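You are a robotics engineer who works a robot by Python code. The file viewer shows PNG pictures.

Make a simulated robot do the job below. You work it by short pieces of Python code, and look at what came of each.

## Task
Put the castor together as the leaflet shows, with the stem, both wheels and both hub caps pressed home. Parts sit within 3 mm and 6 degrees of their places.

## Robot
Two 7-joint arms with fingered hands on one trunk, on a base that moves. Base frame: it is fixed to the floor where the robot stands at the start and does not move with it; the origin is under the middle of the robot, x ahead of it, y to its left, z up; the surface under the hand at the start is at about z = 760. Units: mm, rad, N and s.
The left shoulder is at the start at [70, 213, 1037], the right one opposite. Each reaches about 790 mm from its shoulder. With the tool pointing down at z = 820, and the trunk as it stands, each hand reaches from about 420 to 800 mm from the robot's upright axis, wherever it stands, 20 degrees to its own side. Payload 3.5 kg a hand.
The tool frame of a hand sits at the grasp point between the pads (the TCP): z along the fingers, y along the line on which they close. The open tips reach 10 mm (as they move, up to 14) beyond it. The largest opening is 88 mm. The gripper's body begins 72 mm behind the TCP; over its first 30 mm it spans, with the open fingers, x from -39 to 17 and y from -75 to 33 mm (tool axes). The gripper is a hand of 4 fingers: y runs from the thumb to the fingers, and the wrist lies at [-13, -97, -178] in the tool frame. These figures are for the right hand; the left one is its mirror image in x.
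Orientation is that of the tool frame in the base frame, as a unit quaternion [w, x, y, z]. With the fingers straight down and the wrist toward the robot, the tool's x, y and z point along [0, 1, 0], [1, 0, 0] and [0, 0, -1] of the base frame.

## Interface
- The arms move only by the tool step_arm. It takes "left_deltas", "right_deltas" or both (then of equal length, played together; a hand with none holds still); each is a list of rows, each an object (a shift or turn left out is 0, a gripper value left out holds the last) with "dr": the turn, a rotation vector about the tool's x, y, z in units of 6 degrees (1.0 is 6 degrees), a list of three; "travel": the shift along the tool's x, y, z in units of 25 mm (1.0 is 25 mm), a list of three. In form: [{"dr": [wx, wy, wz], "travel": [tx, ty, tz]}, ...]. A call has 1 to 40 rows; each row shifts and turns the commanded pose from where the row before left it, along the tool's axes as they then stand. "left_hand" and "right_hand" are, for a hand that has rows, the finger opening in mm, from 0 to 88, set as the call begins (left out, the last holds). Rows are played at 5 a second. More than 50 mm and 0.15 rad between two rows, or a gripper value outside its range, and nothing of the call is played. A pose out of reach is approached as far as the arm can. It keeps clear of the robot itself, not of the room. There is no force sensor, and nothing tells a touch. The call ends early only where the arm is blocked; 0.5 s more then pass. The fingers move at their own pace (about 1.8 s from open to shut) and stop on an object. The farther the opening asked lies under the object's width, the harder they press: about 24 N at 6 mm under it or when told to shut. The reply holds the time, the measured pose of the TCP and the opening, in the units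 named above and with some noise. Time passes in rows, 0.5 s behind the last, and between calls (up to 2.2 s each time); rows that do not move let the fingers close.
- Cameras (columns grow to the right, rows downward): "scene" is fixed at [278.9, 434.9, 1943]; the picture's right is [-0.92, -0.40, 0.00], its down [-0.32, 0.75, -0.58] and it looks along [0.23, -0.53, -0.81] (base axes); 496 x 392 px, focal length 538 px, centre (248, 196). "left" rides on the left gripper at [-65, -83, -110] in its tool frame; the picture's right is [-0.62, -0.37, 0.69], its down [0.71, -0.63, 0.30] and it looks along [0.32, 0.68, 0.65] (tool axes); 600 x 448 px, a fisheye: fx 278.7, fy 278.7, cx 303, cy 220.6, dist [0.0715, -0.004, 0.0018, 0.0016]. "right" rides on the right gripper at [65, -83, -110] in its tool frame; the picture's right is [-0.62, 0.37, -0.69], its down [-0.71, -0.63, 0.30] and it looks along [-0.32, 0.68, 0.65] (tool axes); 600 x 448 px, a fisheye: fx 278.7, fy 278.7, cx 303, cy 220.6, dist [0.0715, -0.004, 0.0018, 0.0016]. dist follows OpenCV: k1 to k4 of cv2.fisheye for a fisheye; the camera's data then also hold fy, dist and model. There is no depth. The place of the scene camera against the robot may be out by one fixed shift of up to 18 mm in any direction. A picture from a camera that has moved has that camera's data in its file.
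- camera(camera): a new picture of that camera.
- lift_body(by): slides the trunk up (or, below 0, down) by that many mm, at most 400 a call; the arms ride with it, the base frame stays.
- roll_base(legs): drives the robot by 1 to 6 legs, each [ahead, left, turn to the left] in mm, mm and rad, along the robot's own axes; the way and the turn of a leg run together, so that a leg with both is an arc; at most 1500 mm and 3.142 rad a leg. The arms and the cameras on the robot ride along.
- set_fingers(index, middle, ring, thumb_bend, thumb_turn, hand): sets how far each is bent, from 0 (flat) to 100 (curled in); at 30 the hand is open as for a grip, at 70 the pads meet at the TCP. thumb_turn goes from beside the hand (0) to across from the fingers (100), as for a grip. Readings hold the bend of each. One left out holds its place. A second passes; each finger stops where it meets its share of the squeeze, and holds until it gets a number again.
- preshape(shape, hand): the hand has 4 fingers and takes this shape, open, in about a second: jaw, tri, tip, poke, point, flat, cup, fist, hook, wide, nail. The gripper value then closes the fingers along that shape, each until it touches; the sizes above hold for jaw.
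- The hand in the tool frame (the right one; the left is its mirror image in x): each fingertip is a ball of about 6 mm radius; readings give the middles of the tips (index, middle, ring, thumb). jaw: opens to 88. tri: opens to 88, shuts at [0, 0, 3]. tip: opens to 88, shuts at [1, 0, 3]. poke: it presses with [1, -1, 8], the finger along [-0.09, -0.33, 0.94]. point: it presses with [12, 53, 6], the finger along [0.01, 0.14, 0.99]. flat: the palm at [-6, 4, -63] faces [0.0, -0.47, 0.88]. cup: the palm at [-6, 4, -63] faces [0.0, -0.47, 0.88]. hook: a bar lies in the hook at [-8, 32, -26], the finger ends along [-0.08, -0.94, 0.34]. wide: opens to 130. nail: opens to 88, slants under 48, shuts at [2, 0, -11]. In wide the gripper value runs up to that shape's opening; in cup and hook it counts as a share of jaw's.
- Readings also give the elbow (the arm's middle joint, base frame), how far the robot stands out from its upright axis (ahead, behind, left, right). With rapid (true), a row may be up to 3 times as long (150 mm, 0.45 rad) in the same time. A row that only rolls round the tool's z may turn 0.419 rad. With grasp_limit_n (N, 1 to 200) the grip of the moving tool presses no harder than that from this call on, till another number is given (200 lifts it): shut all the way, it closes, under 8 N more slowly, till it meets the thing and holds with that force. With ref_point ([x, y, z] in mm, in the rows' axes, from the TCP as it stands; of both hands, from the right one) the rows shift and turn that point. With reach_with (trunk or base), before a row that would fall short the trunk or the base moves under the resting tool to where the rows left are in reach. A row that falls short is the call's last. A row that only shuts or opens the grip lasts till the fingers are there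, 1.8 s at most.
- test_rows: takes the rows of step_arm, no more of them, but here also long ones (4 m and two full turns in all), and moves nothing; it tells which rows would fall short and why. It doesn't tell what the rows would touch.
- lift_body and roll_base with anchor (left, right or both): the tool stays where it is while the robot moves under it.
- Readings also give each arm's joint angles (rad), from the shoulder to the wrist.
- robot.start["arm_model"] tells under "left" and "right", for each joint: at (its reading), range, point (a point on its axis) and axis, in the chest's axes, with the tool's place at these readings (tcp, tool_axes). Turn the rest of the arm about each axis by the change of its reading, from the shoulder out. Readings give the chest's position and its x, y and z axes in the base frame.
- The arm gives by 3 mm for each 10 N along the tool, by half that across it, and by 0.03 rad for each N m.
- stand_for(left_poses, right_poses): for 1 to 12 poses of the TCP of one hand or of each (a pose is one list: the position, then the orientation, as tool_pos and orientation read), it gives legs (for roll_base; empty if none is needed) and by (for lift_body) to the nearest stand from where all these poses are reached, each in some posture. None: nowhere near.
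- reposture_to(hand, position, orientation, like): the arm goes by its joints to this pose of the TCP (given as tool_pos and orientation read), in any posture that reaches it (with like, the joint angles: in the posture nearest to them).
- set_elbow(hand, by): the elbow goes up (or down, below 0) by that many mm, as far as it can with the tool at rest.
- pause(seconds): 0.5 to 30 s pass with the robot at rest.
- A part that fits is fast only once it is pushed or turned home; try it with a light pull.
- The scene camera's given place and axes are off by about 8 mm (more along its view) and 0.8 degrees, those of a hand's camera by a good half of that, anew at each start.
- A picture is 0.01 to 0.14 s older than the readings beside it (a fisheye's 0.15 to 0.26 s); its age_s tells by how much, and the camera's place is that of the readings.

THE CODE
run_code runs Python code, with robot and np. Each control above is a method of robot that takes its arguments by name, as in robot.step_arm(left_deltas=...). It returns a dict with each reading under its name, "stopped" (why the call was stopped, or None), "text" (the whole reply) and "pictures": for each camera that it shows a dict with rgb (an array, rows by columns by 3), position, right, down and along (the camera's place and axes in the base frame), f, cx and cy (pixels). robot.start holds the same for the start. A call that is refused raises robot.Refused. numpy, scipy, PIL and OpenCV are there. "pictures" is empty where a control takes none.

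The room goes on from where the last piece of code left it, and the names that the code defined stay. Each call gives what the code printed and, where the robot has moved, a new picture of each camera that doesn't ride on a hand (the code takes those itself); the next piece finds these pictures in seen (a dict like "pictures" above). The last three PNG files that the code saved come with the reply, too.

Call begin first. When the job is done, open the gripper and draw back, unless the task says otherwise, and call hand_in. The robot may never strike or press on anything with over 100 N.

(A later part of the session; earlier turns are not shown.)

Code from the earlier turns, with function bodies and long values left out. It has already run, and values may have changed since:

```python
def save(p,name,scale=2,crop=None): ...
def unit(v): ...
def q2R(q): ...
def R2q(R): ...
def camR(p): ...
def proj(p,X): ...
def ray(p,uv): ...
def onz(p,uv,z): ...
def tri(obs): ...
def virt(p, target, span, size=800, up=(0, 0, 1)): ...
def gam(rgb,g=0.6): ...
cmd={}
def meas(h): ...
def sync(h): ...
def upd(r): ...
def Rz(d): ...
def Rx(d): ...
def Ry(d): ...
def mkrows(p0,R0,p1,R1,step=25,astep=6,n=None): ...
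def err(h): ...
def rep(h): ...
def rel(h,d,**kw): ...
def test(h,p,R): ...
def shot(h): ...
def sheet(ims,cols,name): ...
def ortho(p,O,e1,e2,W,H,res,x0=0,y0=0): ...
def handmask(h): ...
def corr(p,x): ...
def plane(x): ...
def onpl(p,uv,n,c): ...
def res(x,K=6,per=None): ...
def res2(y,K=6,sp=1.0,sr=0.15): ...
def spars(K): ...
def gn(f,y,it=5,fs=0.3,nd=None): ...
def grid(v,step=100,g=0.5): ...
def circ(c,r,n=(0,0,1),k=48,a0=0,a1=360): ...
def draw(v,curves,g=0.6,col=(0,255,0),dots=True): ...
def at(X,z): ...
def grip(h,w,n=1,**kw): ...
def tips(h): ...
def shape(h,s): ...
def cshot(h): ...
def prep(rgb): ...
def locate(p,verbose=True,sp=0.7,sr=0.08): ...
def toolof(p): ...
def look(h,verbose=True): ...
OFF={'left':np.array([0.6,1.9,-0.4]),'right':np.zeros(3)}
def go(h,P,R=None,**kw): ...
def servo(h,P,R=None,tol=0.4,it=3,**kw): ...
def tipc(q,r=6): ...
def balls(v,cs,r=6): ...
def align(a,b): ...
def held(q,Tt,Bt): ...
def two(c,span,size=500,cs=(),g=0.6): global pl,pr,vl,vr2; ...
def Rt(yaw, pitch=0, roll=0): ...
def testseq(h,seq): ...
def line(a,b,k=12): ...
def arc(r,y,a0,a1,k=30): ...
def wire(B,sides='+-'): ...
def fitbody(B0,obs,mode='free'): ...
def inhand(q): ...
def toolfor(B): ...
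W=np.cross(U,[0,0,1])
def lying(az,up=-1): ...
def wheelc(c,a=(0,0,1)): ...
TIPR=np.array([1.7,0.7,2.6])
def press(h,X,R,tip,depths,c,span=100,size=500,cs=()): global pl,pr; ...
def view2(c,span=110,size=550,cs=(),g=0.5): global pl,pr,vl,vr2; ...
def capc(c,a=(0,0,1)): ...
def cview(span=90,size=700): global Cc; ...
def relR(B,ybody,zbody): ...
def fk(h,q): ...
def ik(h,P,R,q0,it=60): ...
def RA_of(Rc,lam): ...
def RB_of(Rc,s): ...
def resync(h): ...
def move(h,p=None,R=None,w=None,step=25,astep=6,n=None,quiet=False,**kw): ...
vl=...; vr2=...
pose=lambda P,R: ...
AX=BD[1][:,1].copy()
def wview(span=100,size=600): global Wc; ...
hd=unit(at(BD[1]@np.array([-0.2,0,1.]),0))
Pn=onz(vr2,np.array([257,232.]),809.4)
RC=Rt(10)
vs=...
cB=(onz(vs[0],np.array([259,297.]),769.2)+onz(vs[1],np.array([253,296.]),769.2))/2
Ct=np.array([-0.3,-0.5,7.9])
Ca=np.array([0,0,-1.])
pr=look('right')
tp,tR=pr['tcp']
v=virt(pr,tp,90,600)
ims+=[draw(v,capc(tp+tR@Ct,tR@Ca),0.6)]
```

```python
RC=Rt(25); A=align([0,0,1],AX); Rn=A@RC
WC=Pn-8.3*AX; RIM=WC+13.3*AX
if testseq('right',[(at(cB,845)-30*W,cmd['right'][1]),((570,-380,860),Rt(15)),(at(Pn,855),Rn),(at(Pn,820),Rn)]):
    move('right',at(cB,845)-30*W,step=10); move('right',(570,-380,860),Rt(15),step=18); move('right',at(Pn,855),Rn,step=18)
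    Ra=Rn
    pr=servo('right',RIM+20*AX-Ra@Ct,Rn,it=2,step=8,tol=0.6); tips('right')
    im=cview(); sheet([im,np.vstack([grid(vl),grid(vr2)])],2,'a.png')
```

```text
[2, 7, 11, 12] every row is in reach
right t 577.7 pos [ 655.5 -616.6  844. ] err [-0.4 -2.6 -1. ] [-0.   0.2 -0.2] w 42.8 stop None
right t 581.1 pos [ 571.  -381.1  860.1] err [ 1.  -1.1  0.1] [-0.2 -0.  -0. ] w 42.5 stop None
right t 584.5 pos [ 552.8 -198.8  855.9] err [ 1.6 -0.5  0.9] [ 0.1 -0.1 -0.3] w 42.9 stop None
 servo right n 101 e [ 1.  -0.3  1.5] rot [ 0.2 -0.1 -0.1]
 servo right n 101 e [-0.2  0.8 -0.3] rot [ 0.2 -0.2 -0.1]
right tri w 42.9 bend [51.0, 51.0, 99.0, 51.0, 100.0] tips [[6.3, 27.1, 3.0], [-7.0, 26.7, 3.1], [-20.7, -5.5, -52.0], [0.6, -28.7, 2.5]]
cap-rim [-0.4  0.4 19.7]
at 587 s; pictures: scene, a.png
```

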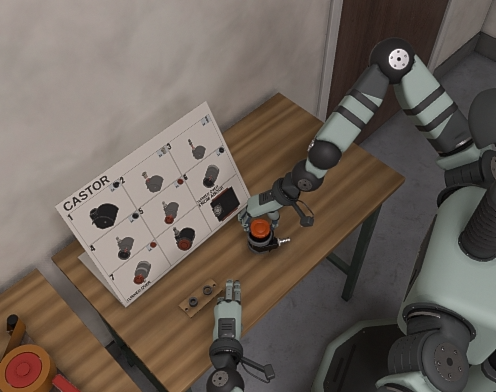

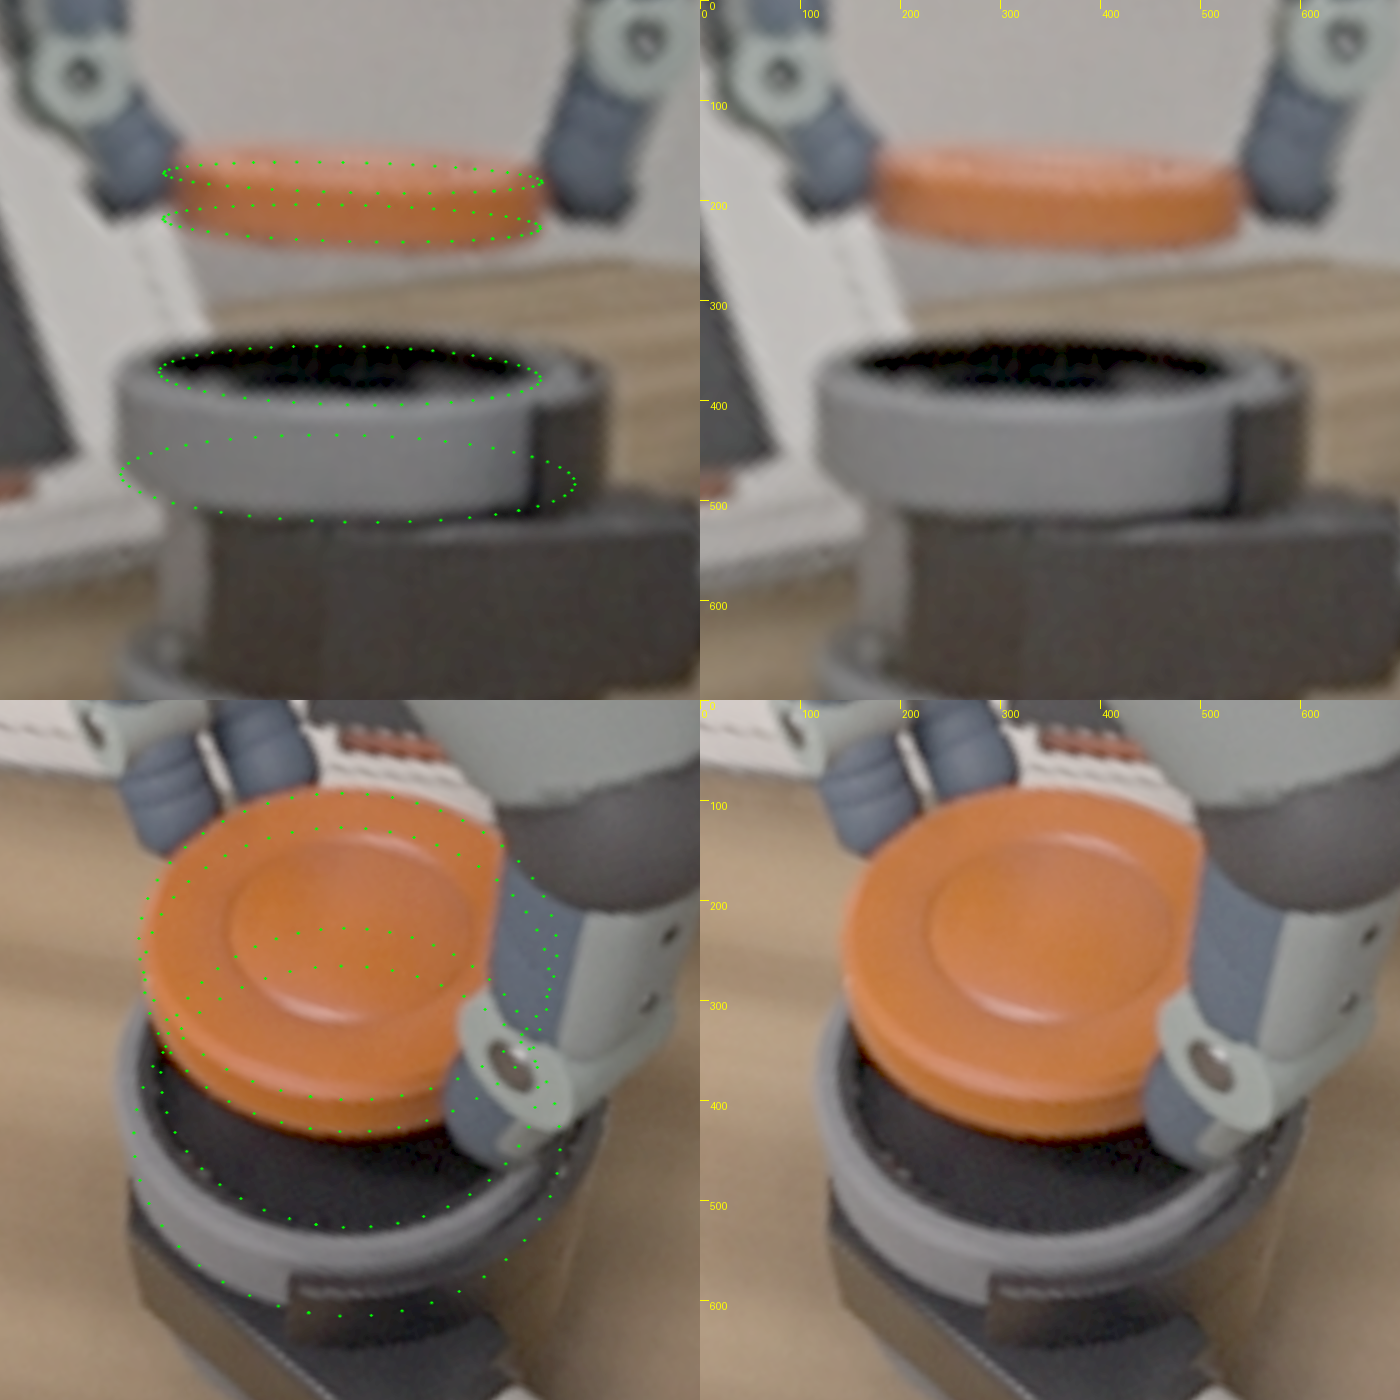

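```python
tp,tR=pr['tcp']; Ct=Ct+tR.T@(0.5*vl['right'])
pr=servo('right',RIM+3.5*AX-Ra@Ct,Rn,it=3,step=5,tol=0.35); ims=[cview(80,600)]
rel('right',-3.2*AX,step=1.2); upd(robot.pause(seconds=0.5)); ims+=[cview(80,600)]
sheet(ims,2,'a.png'); tips('right')
```

```text
servo right n 103 e [-0.6  0.2 -0.4] rot [ 0.2 -0.2 -0.1]
 servo right n 103 e [0.9 0.  0. ] rot [ 0.2 -0.2 -0.1]
 servo right n 102 e [ 0.2 -0.5  0.7] rot [ 0.2 -0.2 -0.1]
cap-rim [ 0.2 -0.6  4.2]
right t 592.3 pos [ 551.9 -196.8  826.7] err [1.3 0.6 3.9] [ 0.2 -0.2 -0.3] w 38.9 stop None
cap-rim [0.2 0.  3. ]
right tri w 38.7 bend [53.0, 54.0, 96.0, 52.0, 100.0] tips [[7.8, 24.4, 2.6], [-6.4, 24.2, 3.1], [-21.0, -5.4, -48.6], [0.7, -26.7, 2.1]]
at 593 s; pictures: scene, a.png
```

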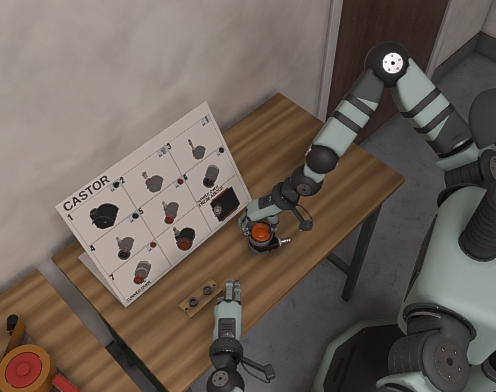

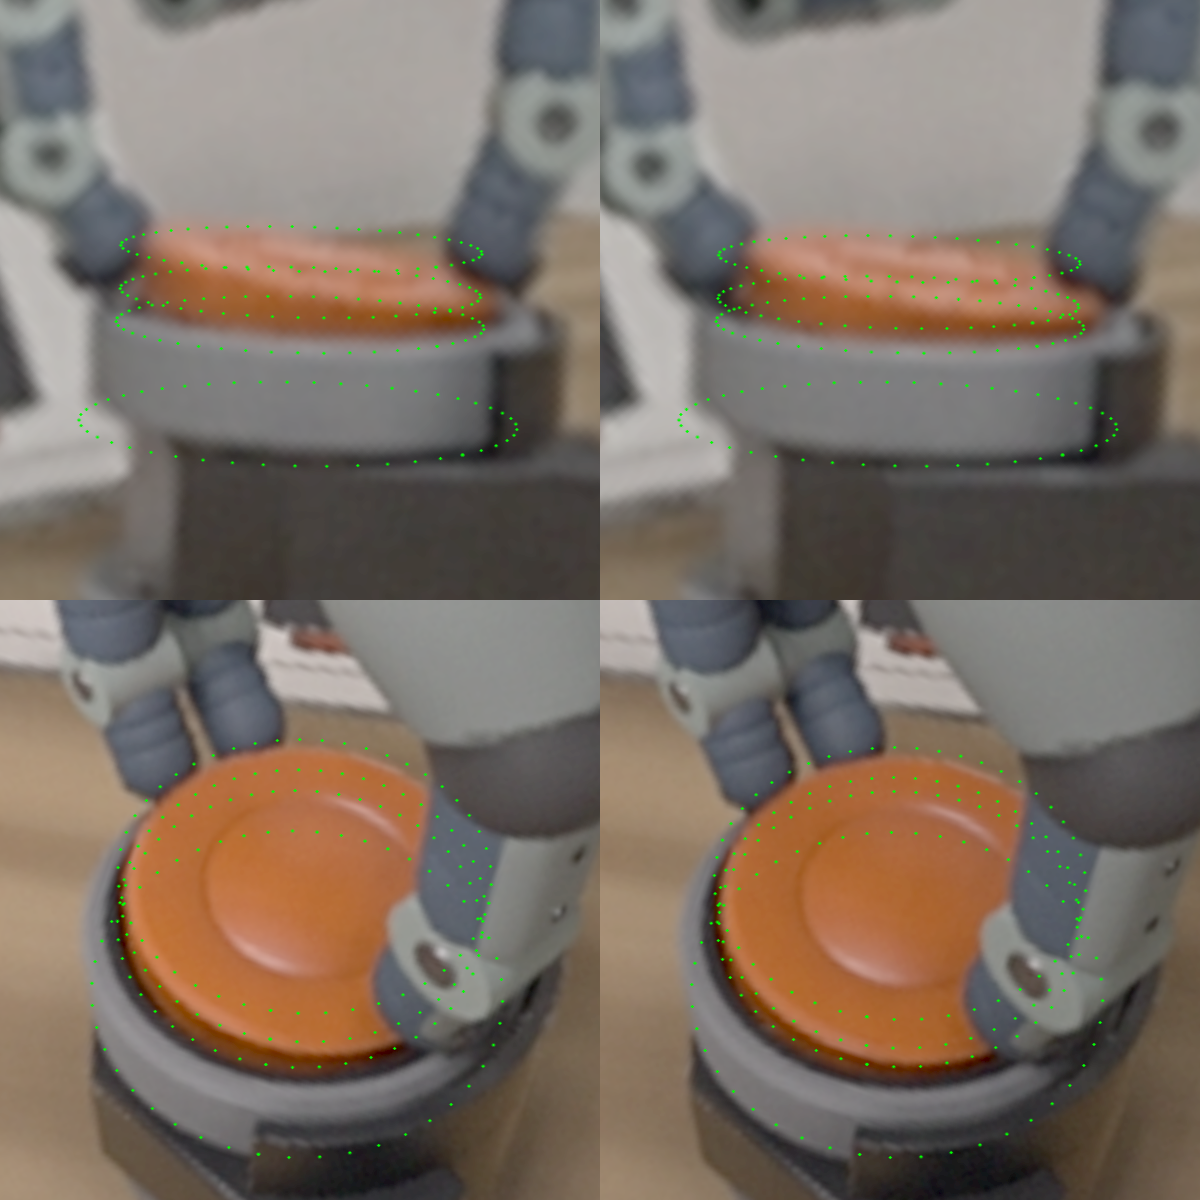

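```python
rel('right',(0,0,2),step=1.2)
grip('right',58,4); rel('right',(0,0,32),step=8); upd(robot.pause(seconds=0.5))
im=view2(RIM+3*AX,85,700); sheet([grid(vl),grid(vr2)],2,'a.png')
```

```text
right t 593.8 pos [ 552.1 -197.3  827. ] err [1.5 0.1 2.2] [-0.   0.1 -0.2] w 38.7 stop None
right t 596.7 pos [ 551.7 -198.1  859. ] err [ 1.1 -0.7  2.2] [ 0.1  0.  -0.2] w 55.5 stop None
at 597 s; pictures: scene, a.png
```

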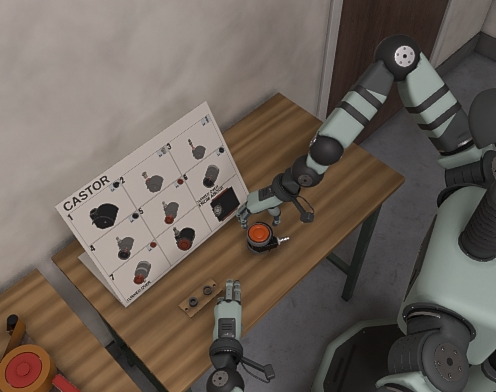

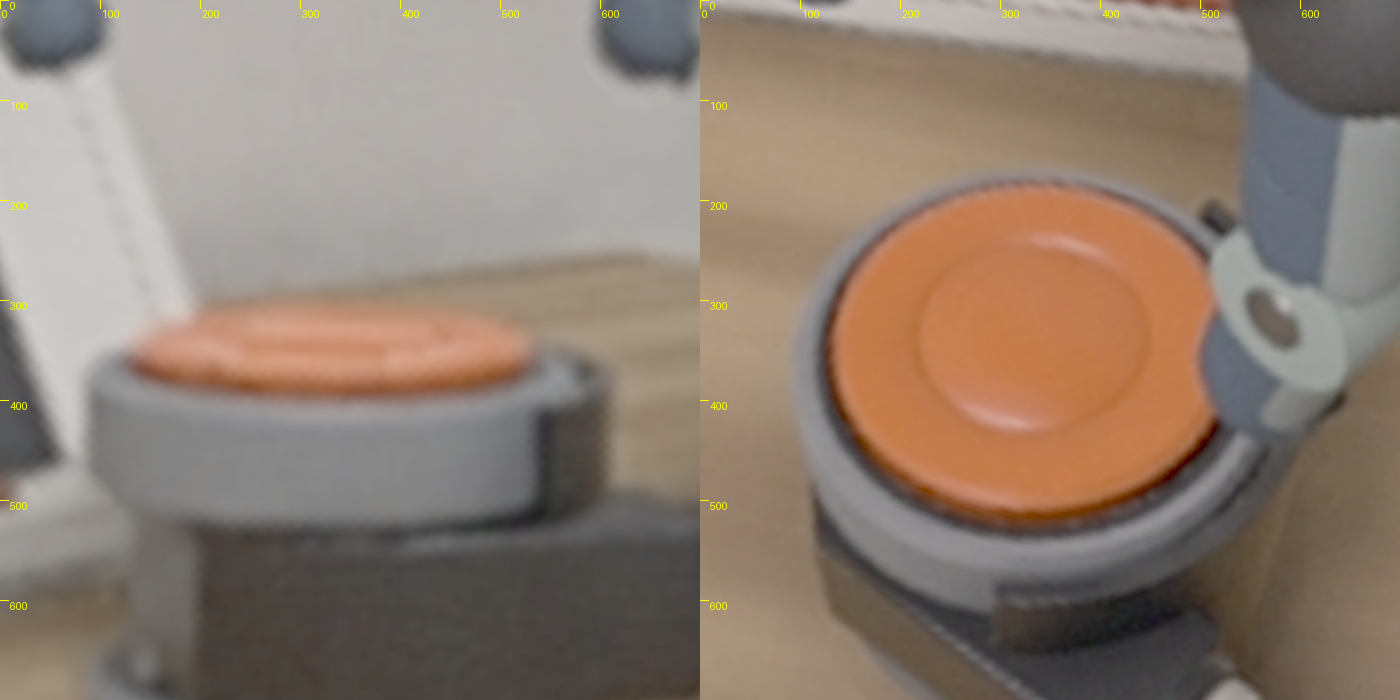

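```python
Cn,e=tri([(vl,(334,338)),(vr2,(334,337))]); print(Cn,e)
move('right',at(Cn,878),Rt(5,17),step=12); shape('right','poke'); upd(robot.pause(seconds=1)); tips('right')
ims=press('right',at(Cn+2*hd,Cn[2]),Rt(5,17),TIPR,[1,5,9,12],at(Cn,803),size=450,cs=[circ(Cn-1.5*AX,24,AX)])
sheet(ims,4,'a.png')
```

```text
[ 552.251 -196.667  818.997] [0.09, 0.09]
right t 598.8 pos [ 552.7 -198.3  879.9] err [ 0.4 -1.6  1.9] [ 0.1 -0.1  0.2] w 55.5 stop None
right poke w 0.0 bend [71.0, 93.0, 95.0, 100.0, 100.0] tips [[2.3, -0.1, 3.4], [-6.4, -3.5, -39.0], [-21.1, -6.4, -46.8], [5.6, -2.0, -34.5]]
 servo right n 107 e [ 0.3 -0.8 -0.5] rot [-0.  -0.1  0.2]
 servo right n 108 e [0.2 0.6 0.2] rot [-0.  -0.1  0.2]
depth 1 give [-0.1  0.4  1.2] ~N 4 tcp z 826.5 [2.3, -0.1, 3.4]
depth 5 give [0.3 0.5 4.4] ~N 15 tcp z 825.7 [2.1, 0.9, 3.7]
depth 9 give [0.7 0.5 7.3] ~N 24 tcp z 824.5 [1.6, -1.6, 2.1]
depth 12 give [ 0.8  0.9 10.9] ~N 36 tcp z 825.1 [2.2, 0.4, 2.9]
right t 613.5 pos [ 548.8 -198.4  860.9] err [ 1.3 -0.6  1.6] [-0.  -0.   0.2] w 0.0 stop None
at 614 s; pictures: scene, a.png
```

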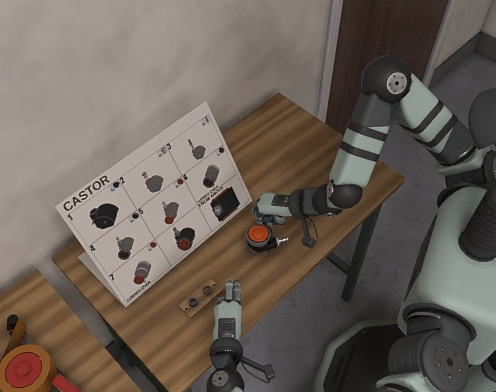

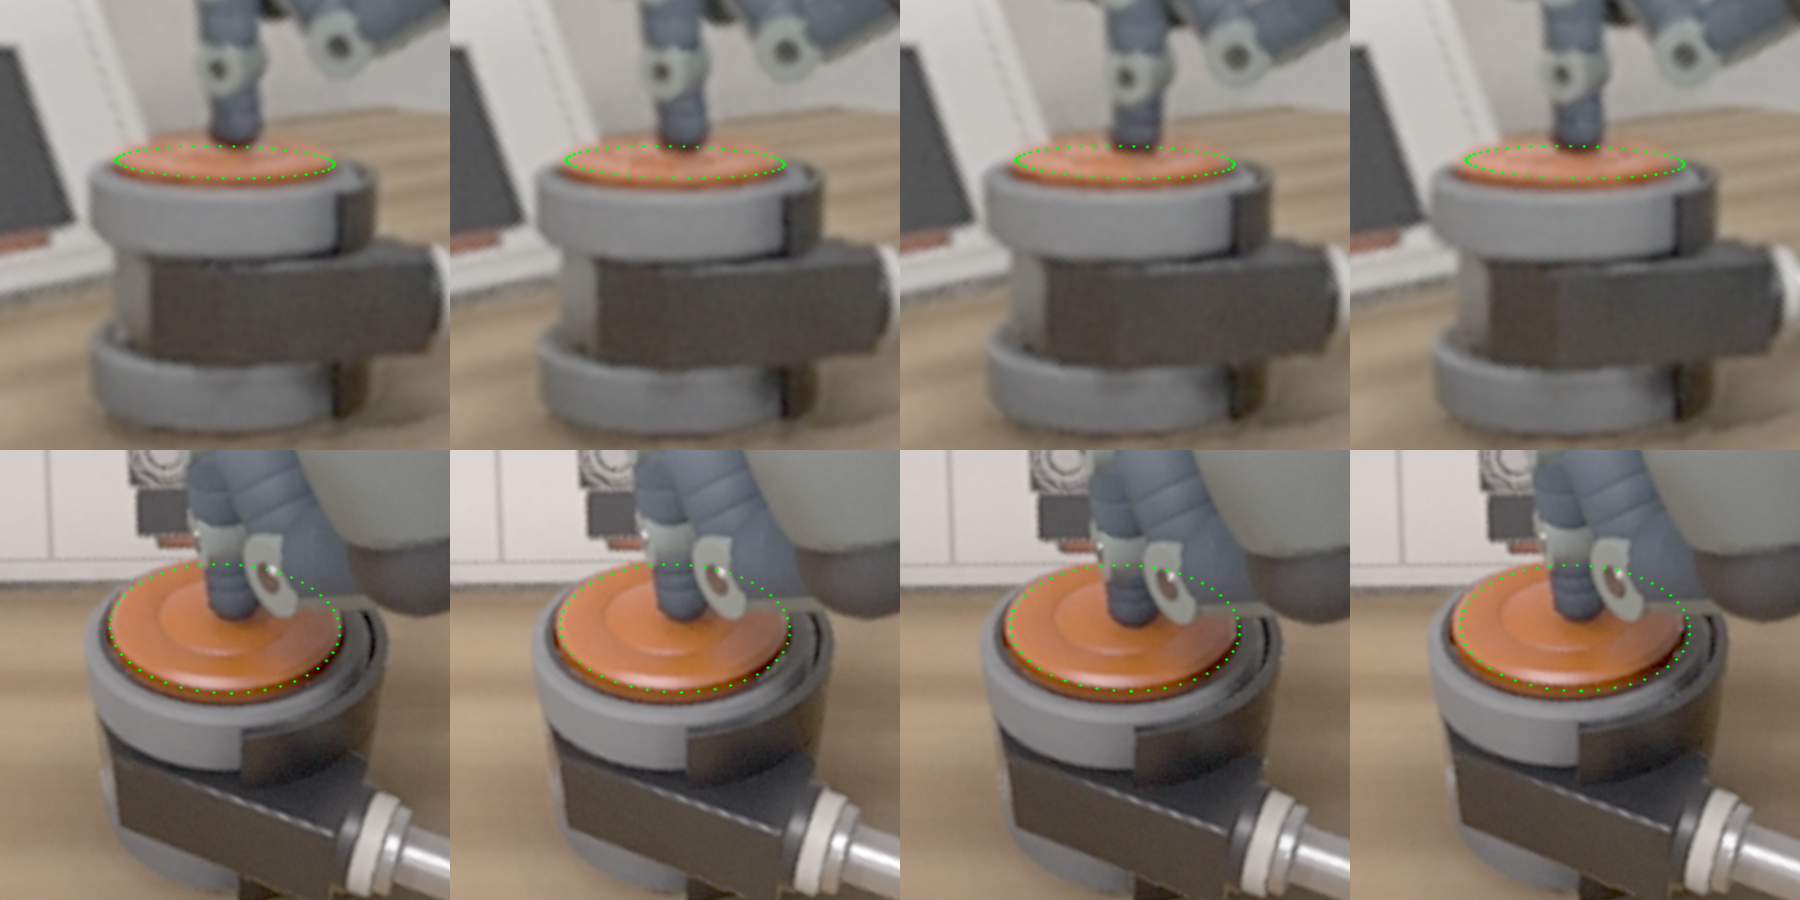

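```python
import inspect
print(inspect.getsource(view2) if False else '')
try:
    r = view2((553,-195,795),110,700)
    print(type(r))
except Exception as e:
    print('err',e)
print(cmd)
```

```text
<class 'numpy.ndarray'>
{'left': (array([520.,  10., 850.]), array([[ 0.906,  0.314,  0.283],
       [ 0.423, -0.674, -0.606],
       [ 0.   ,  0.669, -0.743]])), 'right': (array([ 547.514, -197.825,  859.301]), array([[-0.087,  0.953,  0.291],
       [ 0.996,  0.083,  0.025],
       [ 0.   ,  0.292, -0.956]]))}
at 614 s; pictures: none, as the robot has not moved
```

```python
from PIL import Image
print(r.shape, r.dtype)
Image.fromarray(r.astype(np.uint8)).save('a.png')
p = robot.camera(camera='scene')
sc = p['pictures']['scene']['rgb']
Image.fromarray(sc).resize((1240,980),Image.LANCZOS).save('b.png')
print(p['text'][:1500])
```

```text
(1400, 700, 3) uint8
taken
at 614 s; pictures: a.png, b.png
```

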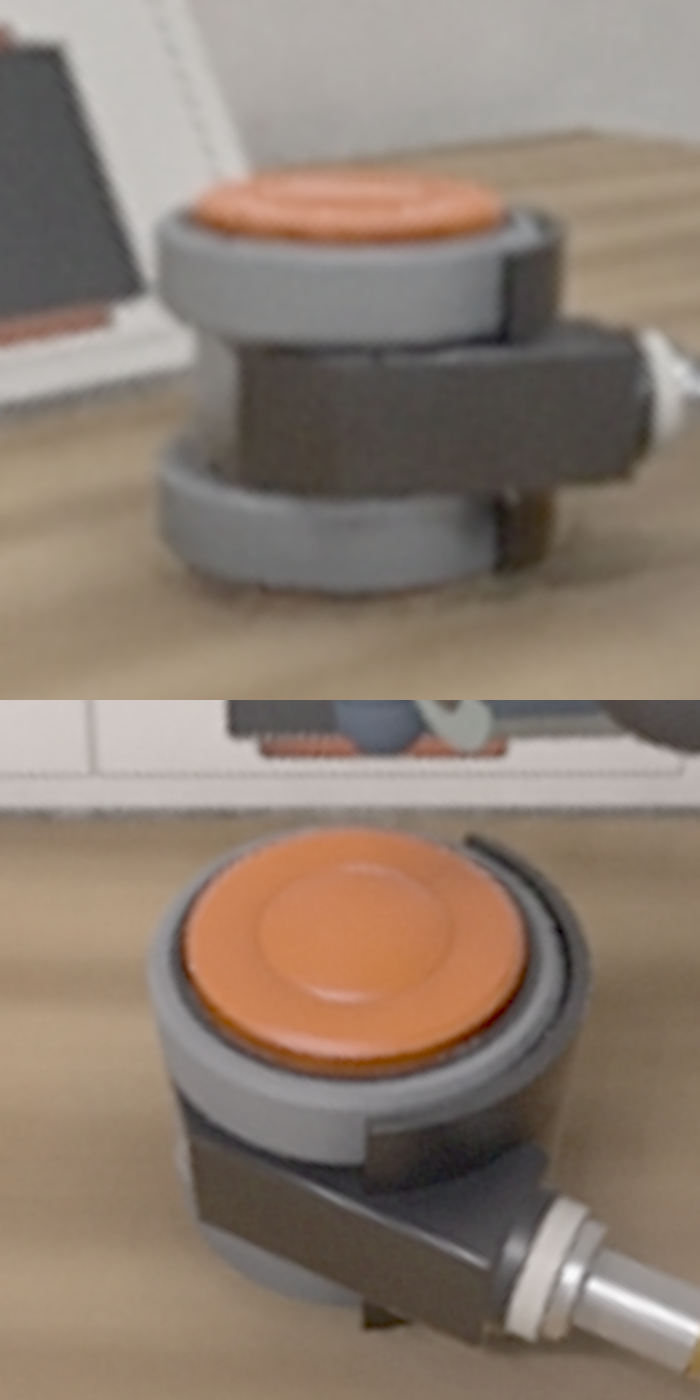

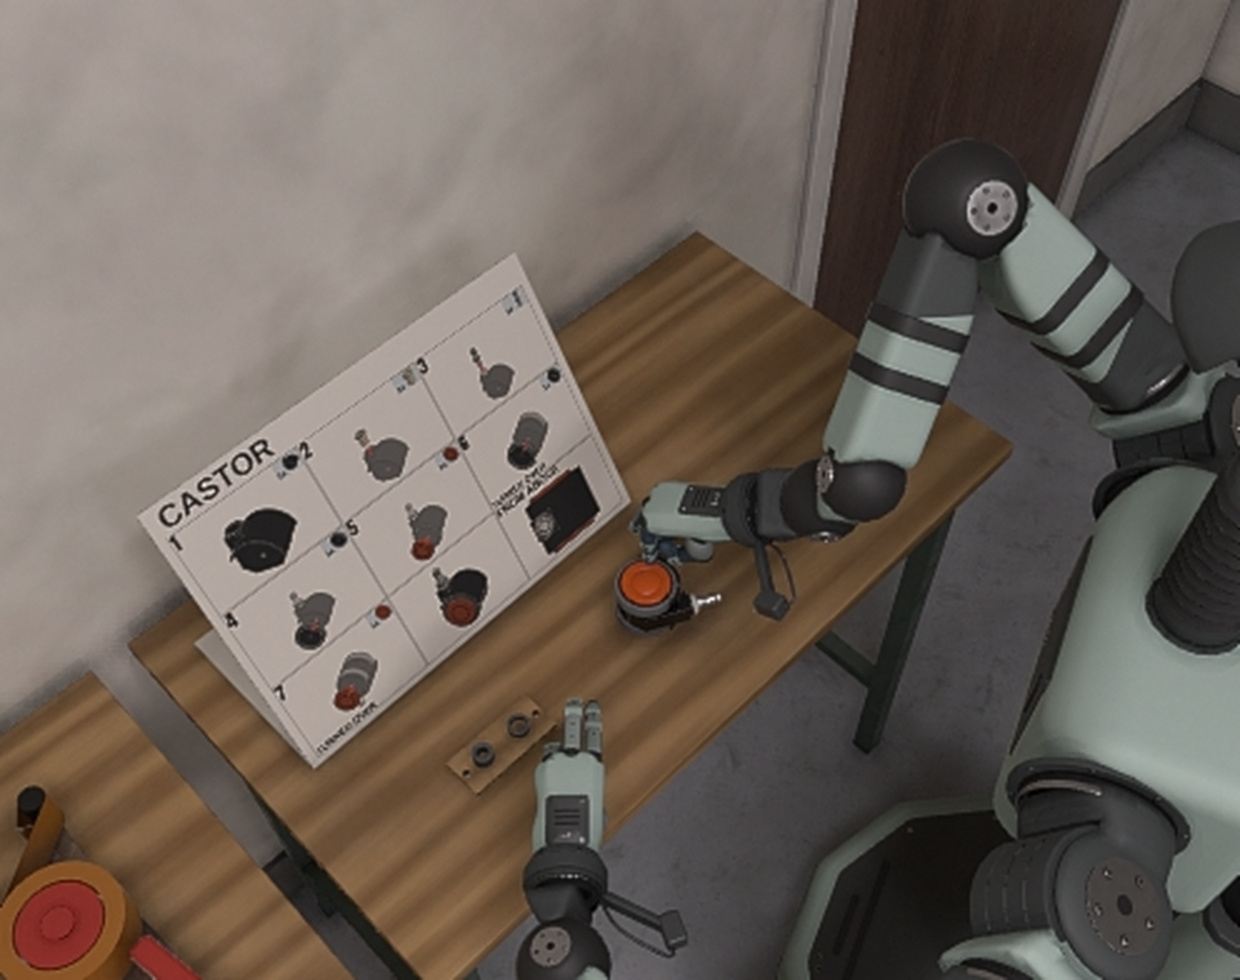

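```python
import cv2
print(Cn, hd, TIPR, OFF)
pr = look('right'); pl = look('left')
print(type(pr), pr.keys() if hasattr(pr,'keys') else None)
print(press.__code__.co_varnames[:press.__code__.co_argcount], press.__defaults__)
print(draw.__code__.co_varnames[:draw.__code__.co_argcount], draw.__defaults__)
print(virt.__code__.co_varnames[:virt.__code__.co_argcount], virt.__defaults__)
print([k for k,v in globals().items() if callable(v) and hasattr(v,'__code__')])
```

```text
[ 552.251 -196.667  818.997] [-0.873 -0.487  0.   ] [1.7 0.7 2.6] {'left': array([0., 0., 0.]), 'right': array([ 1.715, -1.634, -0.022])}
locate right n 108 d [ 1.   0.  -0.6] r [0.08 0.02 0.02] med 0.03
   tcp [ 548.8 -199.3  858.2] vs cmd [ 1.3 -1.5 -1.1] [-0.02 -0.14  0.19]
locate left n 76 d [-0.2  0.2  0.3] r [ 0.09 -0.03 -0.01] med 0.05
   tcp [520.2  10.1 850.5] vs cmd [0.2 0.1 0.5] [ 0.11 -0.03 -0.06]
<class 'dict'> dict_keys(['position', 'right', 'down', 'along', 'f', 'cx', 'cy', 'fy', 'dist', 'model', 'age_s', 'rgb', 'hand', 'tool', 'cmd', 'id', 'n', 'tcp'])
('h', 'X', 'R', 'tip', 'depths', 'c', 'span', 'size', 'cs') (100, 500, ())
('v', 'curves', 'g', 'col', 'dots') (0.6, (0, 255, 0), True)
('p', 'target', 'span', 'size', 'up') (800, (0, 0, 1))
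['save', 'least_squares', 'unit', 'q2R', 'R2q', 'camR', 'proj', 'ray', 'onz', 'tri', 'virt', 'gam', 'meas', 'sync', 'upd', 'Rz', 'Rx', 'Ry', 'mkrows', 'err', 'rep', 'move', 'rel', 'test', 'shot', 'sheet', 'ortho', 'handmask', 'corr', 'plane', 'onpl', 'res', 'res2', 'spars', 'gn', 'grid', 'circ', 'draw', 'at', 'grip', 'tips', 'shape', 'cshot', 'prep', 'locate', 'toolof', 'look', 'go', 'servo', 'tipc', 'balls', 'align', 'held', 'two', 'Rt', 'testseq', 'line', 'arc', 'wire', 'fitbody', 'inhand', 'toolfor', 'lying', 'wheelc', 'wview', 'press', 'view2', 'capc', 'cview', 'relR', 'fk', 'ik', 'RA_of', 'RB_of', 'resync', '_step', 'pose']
at 614 s; pictures: none, as the robot has not moved
```

```python
def orange_contour(p, c):
    im = p['rgb'].astype(np.float32)
    m = (im[...,0]-im[...,2])/(im[...,0]+im[...,2]+1)
    rg = (im[...,0]-im[...,1])/(im[...,0]+im[...,1]+1)
    mask = ((rg>0.16)).astype(np.uint8)
    u = np.array(proj(p,np.array(c,float))).ravel()[:2]
    n,lab = cv2.connectedComponents(mask)
    l = lab[int(round(u[1])),int(round(u[0]))]
    mm = (lab==l).astype(np.uint8)
    cs,_ = cv2.findContours(mm,cv2.RETR_EXTERNAL,cv2.CHAIN_APPROX_NONE)
    return max(cs,key=len)[:,0,:].astype(float), mm
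cr,mr = orange_contour(pr,(553,-195,819))
cl,ml = orange_contour(pl,(553,-195,819))
ys,xs=np.nonzero(mr); ur=np.array([xs.mean(),ys.mean()])
ys,xs=np.nonzero(ml); ul=np.array([xs.mean(),ys.mean()])
print(ur,ul,mr.sum(),ml.sum())
def R_(p,u): 
    d=np.array(ray(p,u)).ravel()
    return d[-3:]
d1=R_(pr,ur); d2=R_(pl,ul)
o1=np.array(pr['position']); o2=np.array(pl['position'])
A=np.stack([d1,-d2],1); t=np.linalg.lstsq(A,o2-o1,rcond=None)[0]
print(o1+t[0]*d1,o2+t[1]*d2)
# contour on plane z=816.5
P=[]
for u in cr:
    d=R_(pr,u); P.append(o1+d*(816.5-o1[2])/d[2])
P=np.array(P)
Aa=np.c_[2*P[:,:2],np.ones(len(P))]; s=np.linalg.lstsq(Aa,(P[:,:2]**2).sum(1),rcond=None)[0]
print(s[:2],np.sqrt(s[2]+s[0]**2+s[1]**2))
```

```text
[237.581 282.876] [385.086 180.848] 3662 362
[ 551.156 -195.024  817.066] [ 552.064 -194.714  817.875]
[ 554.629 -196.218] 26.383929696664133
at 614 s; pictures: none, as the robot has not moved
```

```python
Cn=np.array([553.3,-195.6,819.])
before=virt(pl,(553,-195,803),100,600)
out=press('right',at(Cn+1.5*hd,Cn[2]),Rt(5,17),TIPR,[1,6,11,14],at(Cn,803))
print(type(out))
```

```text
servo right n 108 e [-0.4 -0.3  0.7] rot [ 0.  -0.1  0.2]
 servo right n 107 e [-0.3  0.2 -0. ] rot [-0.  -0.1  0.2]
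depth 1 give [-0.3 -0.1  0.7] ~N 2 tcp z 826.0 [1.8, 0.0, 3.0]
depth 6 give [-0.4  0.8  5. ] ~N 17 tcp z 825.3 [2.6, 1.0, 2.9]
depth 11 give [0.5 0.8 9.4] ~N 31 tcp z 824.7 [1.5, -0.1, 3.0]
depth 14 give [ 1.1  1.3 12.4] ~N 41 tcp z 824.7 [2.0, -0.4, 2.9]
right t 625.5 pos [ 551.4 -197.8  859.5] err [ 2.  -1.6  0.9] [ 0.1 -0.1  0. ] w 0.0 stop None
<class 'list'>
at 626 s; pictures: scene
```

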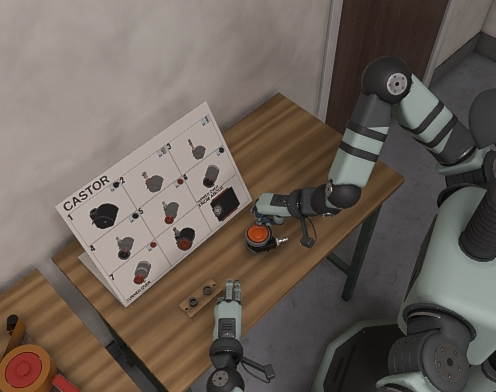

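```python
pl2=look('left'); pr2=look('right')
after=virt(pl2,(553,-195,803),100,600)
def rgb(v): return v['rgb'] if isinstance(v,dict) else v
vr=virt(pr2,(553,-195,800),150,600)
im=np.concatenate([rgb(before),rgb(after),rgb(vr)],1)
Image.fromarray(im.astype(np.uint8)).save('a.png')
Image.fromarray(pr2['rgb']).resize((1500,1120),Image.LANCZOS).save('b.png')
```

```text
locate left n 76 d [-0.5 -0.6  0.6] r [0.04 0.01 0.01] med 0.06
   tcp [520.5  10.5 850.4] vs cmd [0.5 0.5 0.4] [ 0.09 -0.05 -0.14]
locate right n 106 d [-0.4 -1.1 -2.7] r [0.14 0.05 0.  ] med 0.04
   tcp [ 550.7 -197.9  857.2] vs cmd [ 1.3 -1.6 -1.4] [ 0.   -0.06  0.19]
at 626 s; pictures: a.png, b.png
```

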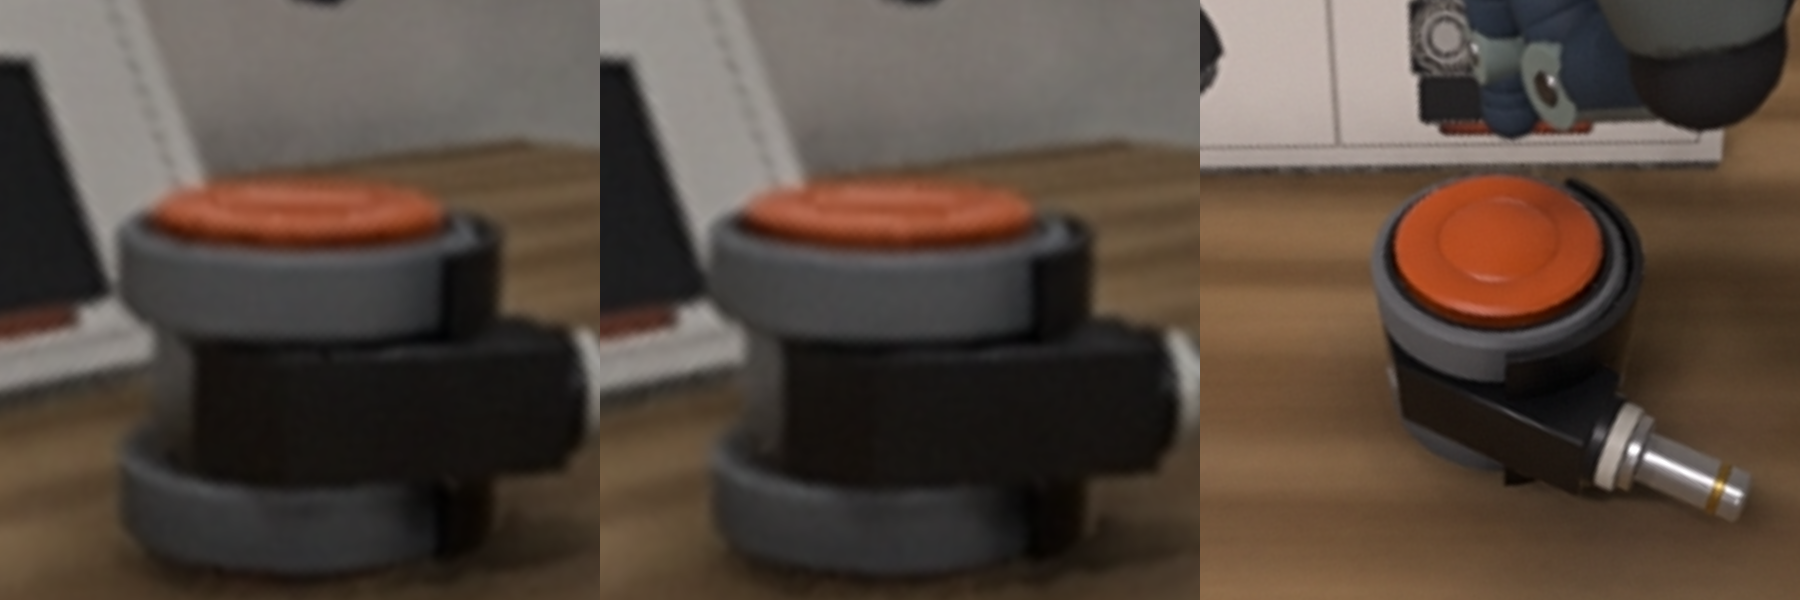

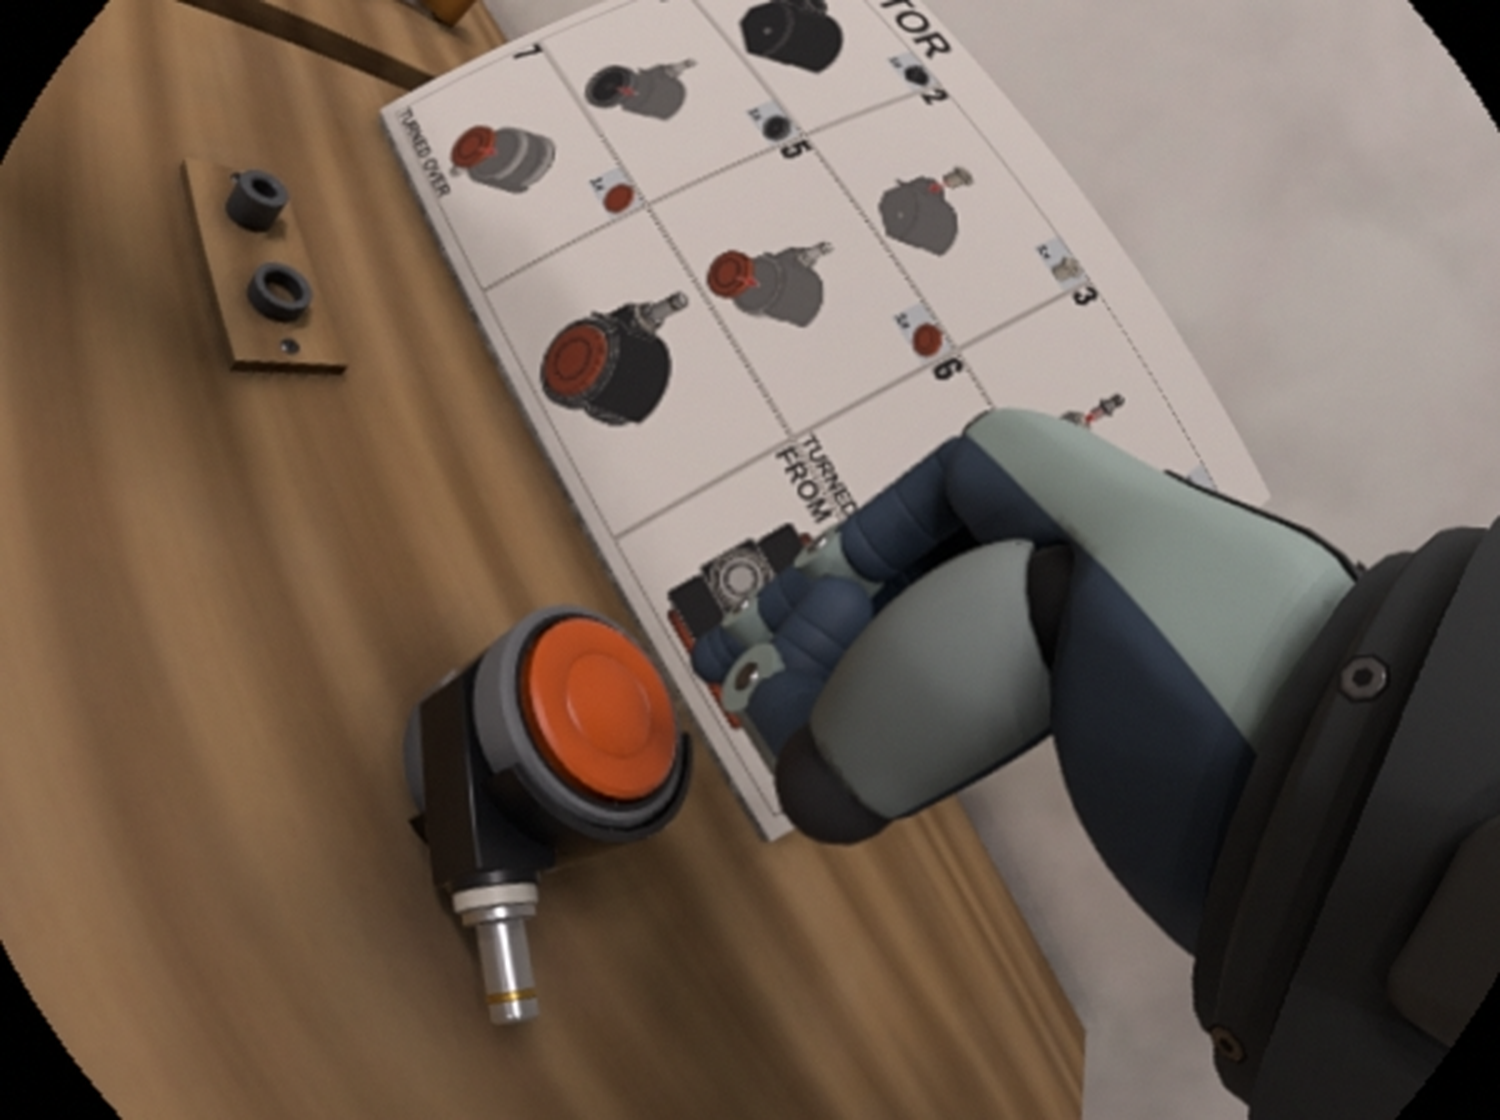

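```python
rel('right',(0,0,80))
shape('right','jaw')
print(testseq('right',[(np.array([500.,-400,960]),Rt(5,17))]))
move('right',np.array([500.,-400,960]),Rt(5,17),w=88)
rel('left',(0,20,70))
move('left',np.array([520.,70,950]),Rt(-40,15),w=88)
```

```text
right t 626.9 pos [ 550.4 -197.3  939.6] err [ 1.  -1.1  1. ] [-0.  -0.2  0.2] w 0.0 stop None
[5] right hand would fall short: row 5 (row 5: joint 4 at its end (1 is at the shoulder); short by 44.0 mm and 0.0 rad; the last pose is in reach with the trunk moved by -50.0 mm; with reach_with the robot looks for a place from which the rows are in reach)
False
Traceback (most recent call last):
  File "code104", line 5, in <module>
    move('right',np.array([500.,-400,960]),Rt(5,17),w=88)
    ~~~~^^^^^^^^^^^^^^^^^^^^^^^^^^^^^^^^^^^^^^^^^^^^^^^^^
  File "code72", line 12, in move
    sync(h); OFF[h]=np.zeros(3); raise RuntimeError('move ended early: %s | %s'%(r['stopped'],[l for l in r['text'].split('\n') if 'short' in l or l==first]))
                                 ^^^^^^^^^^^^^^^^^^^^^^^^^^^^^^^^^^^^^^^^^^^^^^^^^^^^^^^^^^^^^^^^^^^^^^^^^^^^^^^^^^^^^^^^^^^^^^^^^^^^^^^^^^^^^^^^^^^^^^^^^^^^^
RuntimeError: move ended early: None | ['clock: 630.0', 'right hand out of reach, approached as far as the arm can: row 8 (row 8: joint 4 at its end (1 is at the shoulder); short by 12.0 mm and 0.0 rad)']
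at 630 s; pictures: scene
```

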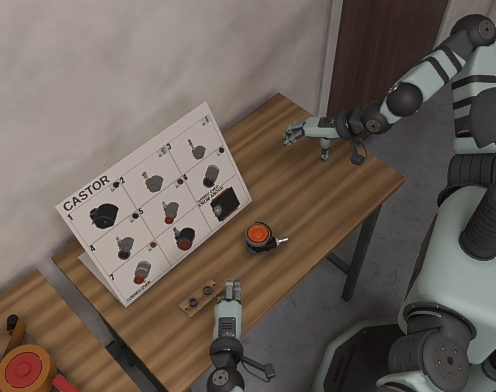

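```python
rel('left',(0,30,80),)
r=robot.pause(seconds=2)
print(r['text'][:900])
pl3=robot.camera(camera='left')['pictures']['left']; pr3=robot.camera(camera='right')['pictures']['right']
sc=robot.camera(camera='scene')['pictures']['scene']['rgb']
s0=robot.start['pictures']['scene']['rgb']
im=np.concatenate([s0,sc],1)
Image.fromarray(im).resize((1984,784),Image.LANCZOS).save('a.png')
im=np.concatenate([rgb(virt(pl3,(553,-195,795),170,700)),rgb(virt(pr3,(553,-195,795),170,700))],1)
Image.fromarray(im.astype(np.uint8)).save('b.png')
```

```text
left t 631.3 pos [521.2  41.2 928.9] err [ 1.2  1.2 -1.1] [-0.  -0.1  0. ] w 79.5 stop None
clock: 633.3
left_tool_pos: [520.9, 41.1, 928.6]
left_orientation: [0.35, 0.911, 0.202, 0.078]
left_gripper_width: 79.5
left_shape: tri
left_bend: [33.0, 33.0, 95.0, 34.0, 97.0]
left_fingertips: [[-7.1, 47.3, 2.5], [6.7, 47.4, 3.0], [21.1, -6.0, -47.6], [-0.7, -47.5, 2.2]]
left_joint angles: [2.368, 1.484, 0.623, 2.051, 0.079, -0.585, -1.719]
left_elbow: [186.7, 342.1, 1050.9]
right_tool_pos: [512.0, -368.6, 956.1]
right_orientation: [0.099, 0.67, 0.728, 0.107]
right_gripper_width: 82.9
right_shape: jaw
right_bend: [30.0, 30.0, 30.0, 34.0, 97.0]
right_fingertips: [[4.5, 48.5, 1.5], [-9.2, 50.4, 2.8], [-23.1, 49.4, 1.0], [-0.1, -49.6, 0.8]]
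right_joint angles: [2.655, 0.969, 0.937, 2.515, 1.11, 0.347, -0.197]
right_elbow: [243.9, -607.9, 1193.5]
trunk travel left (down, up): [-599.0, 241.0]
robot x, y, heading: [66.8, -165.2, -0.002]
stands out: [502.0, 265.0, 572.0, 514.0]
chest position
at 633 s; pictures: scene, a.png, b.png
```

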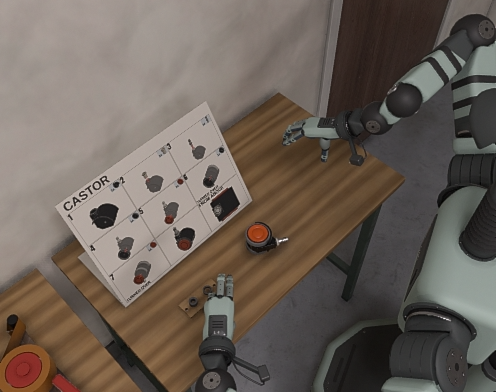

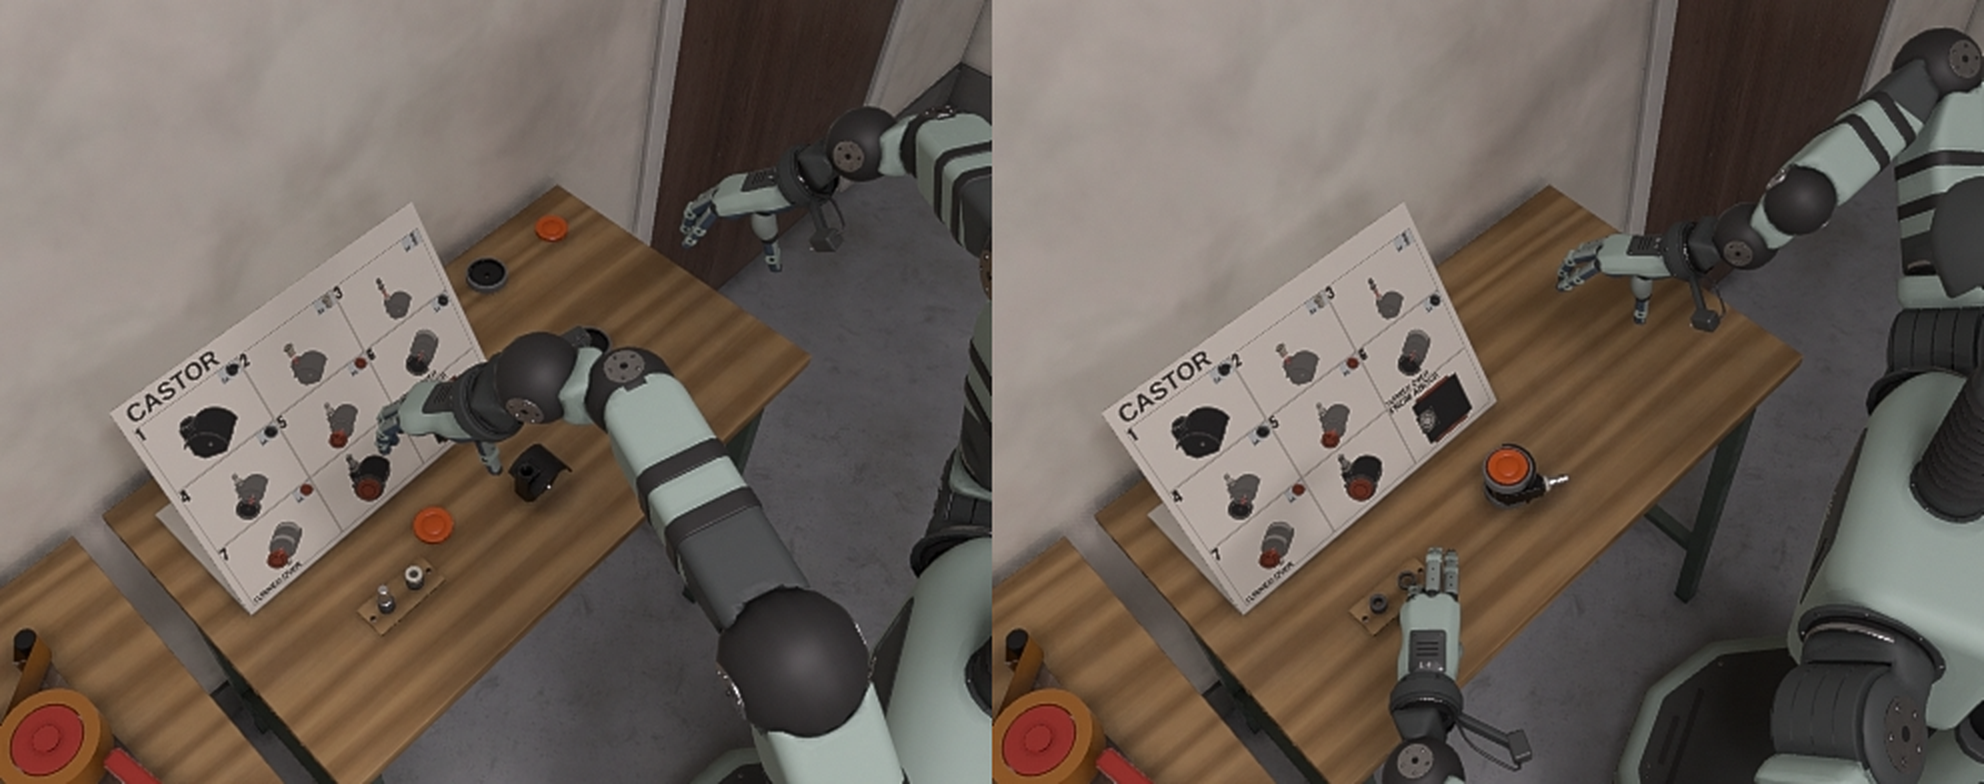

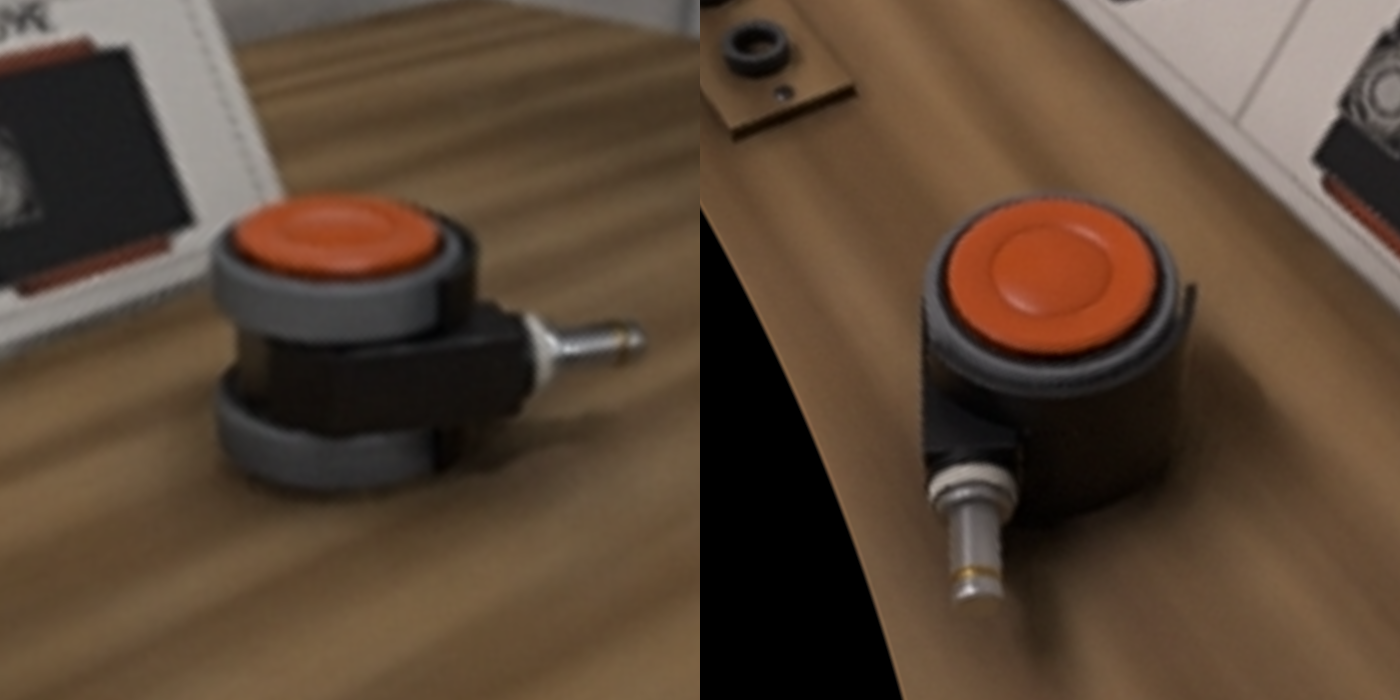

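Request:
hand_in()

```text
Handed in.
```

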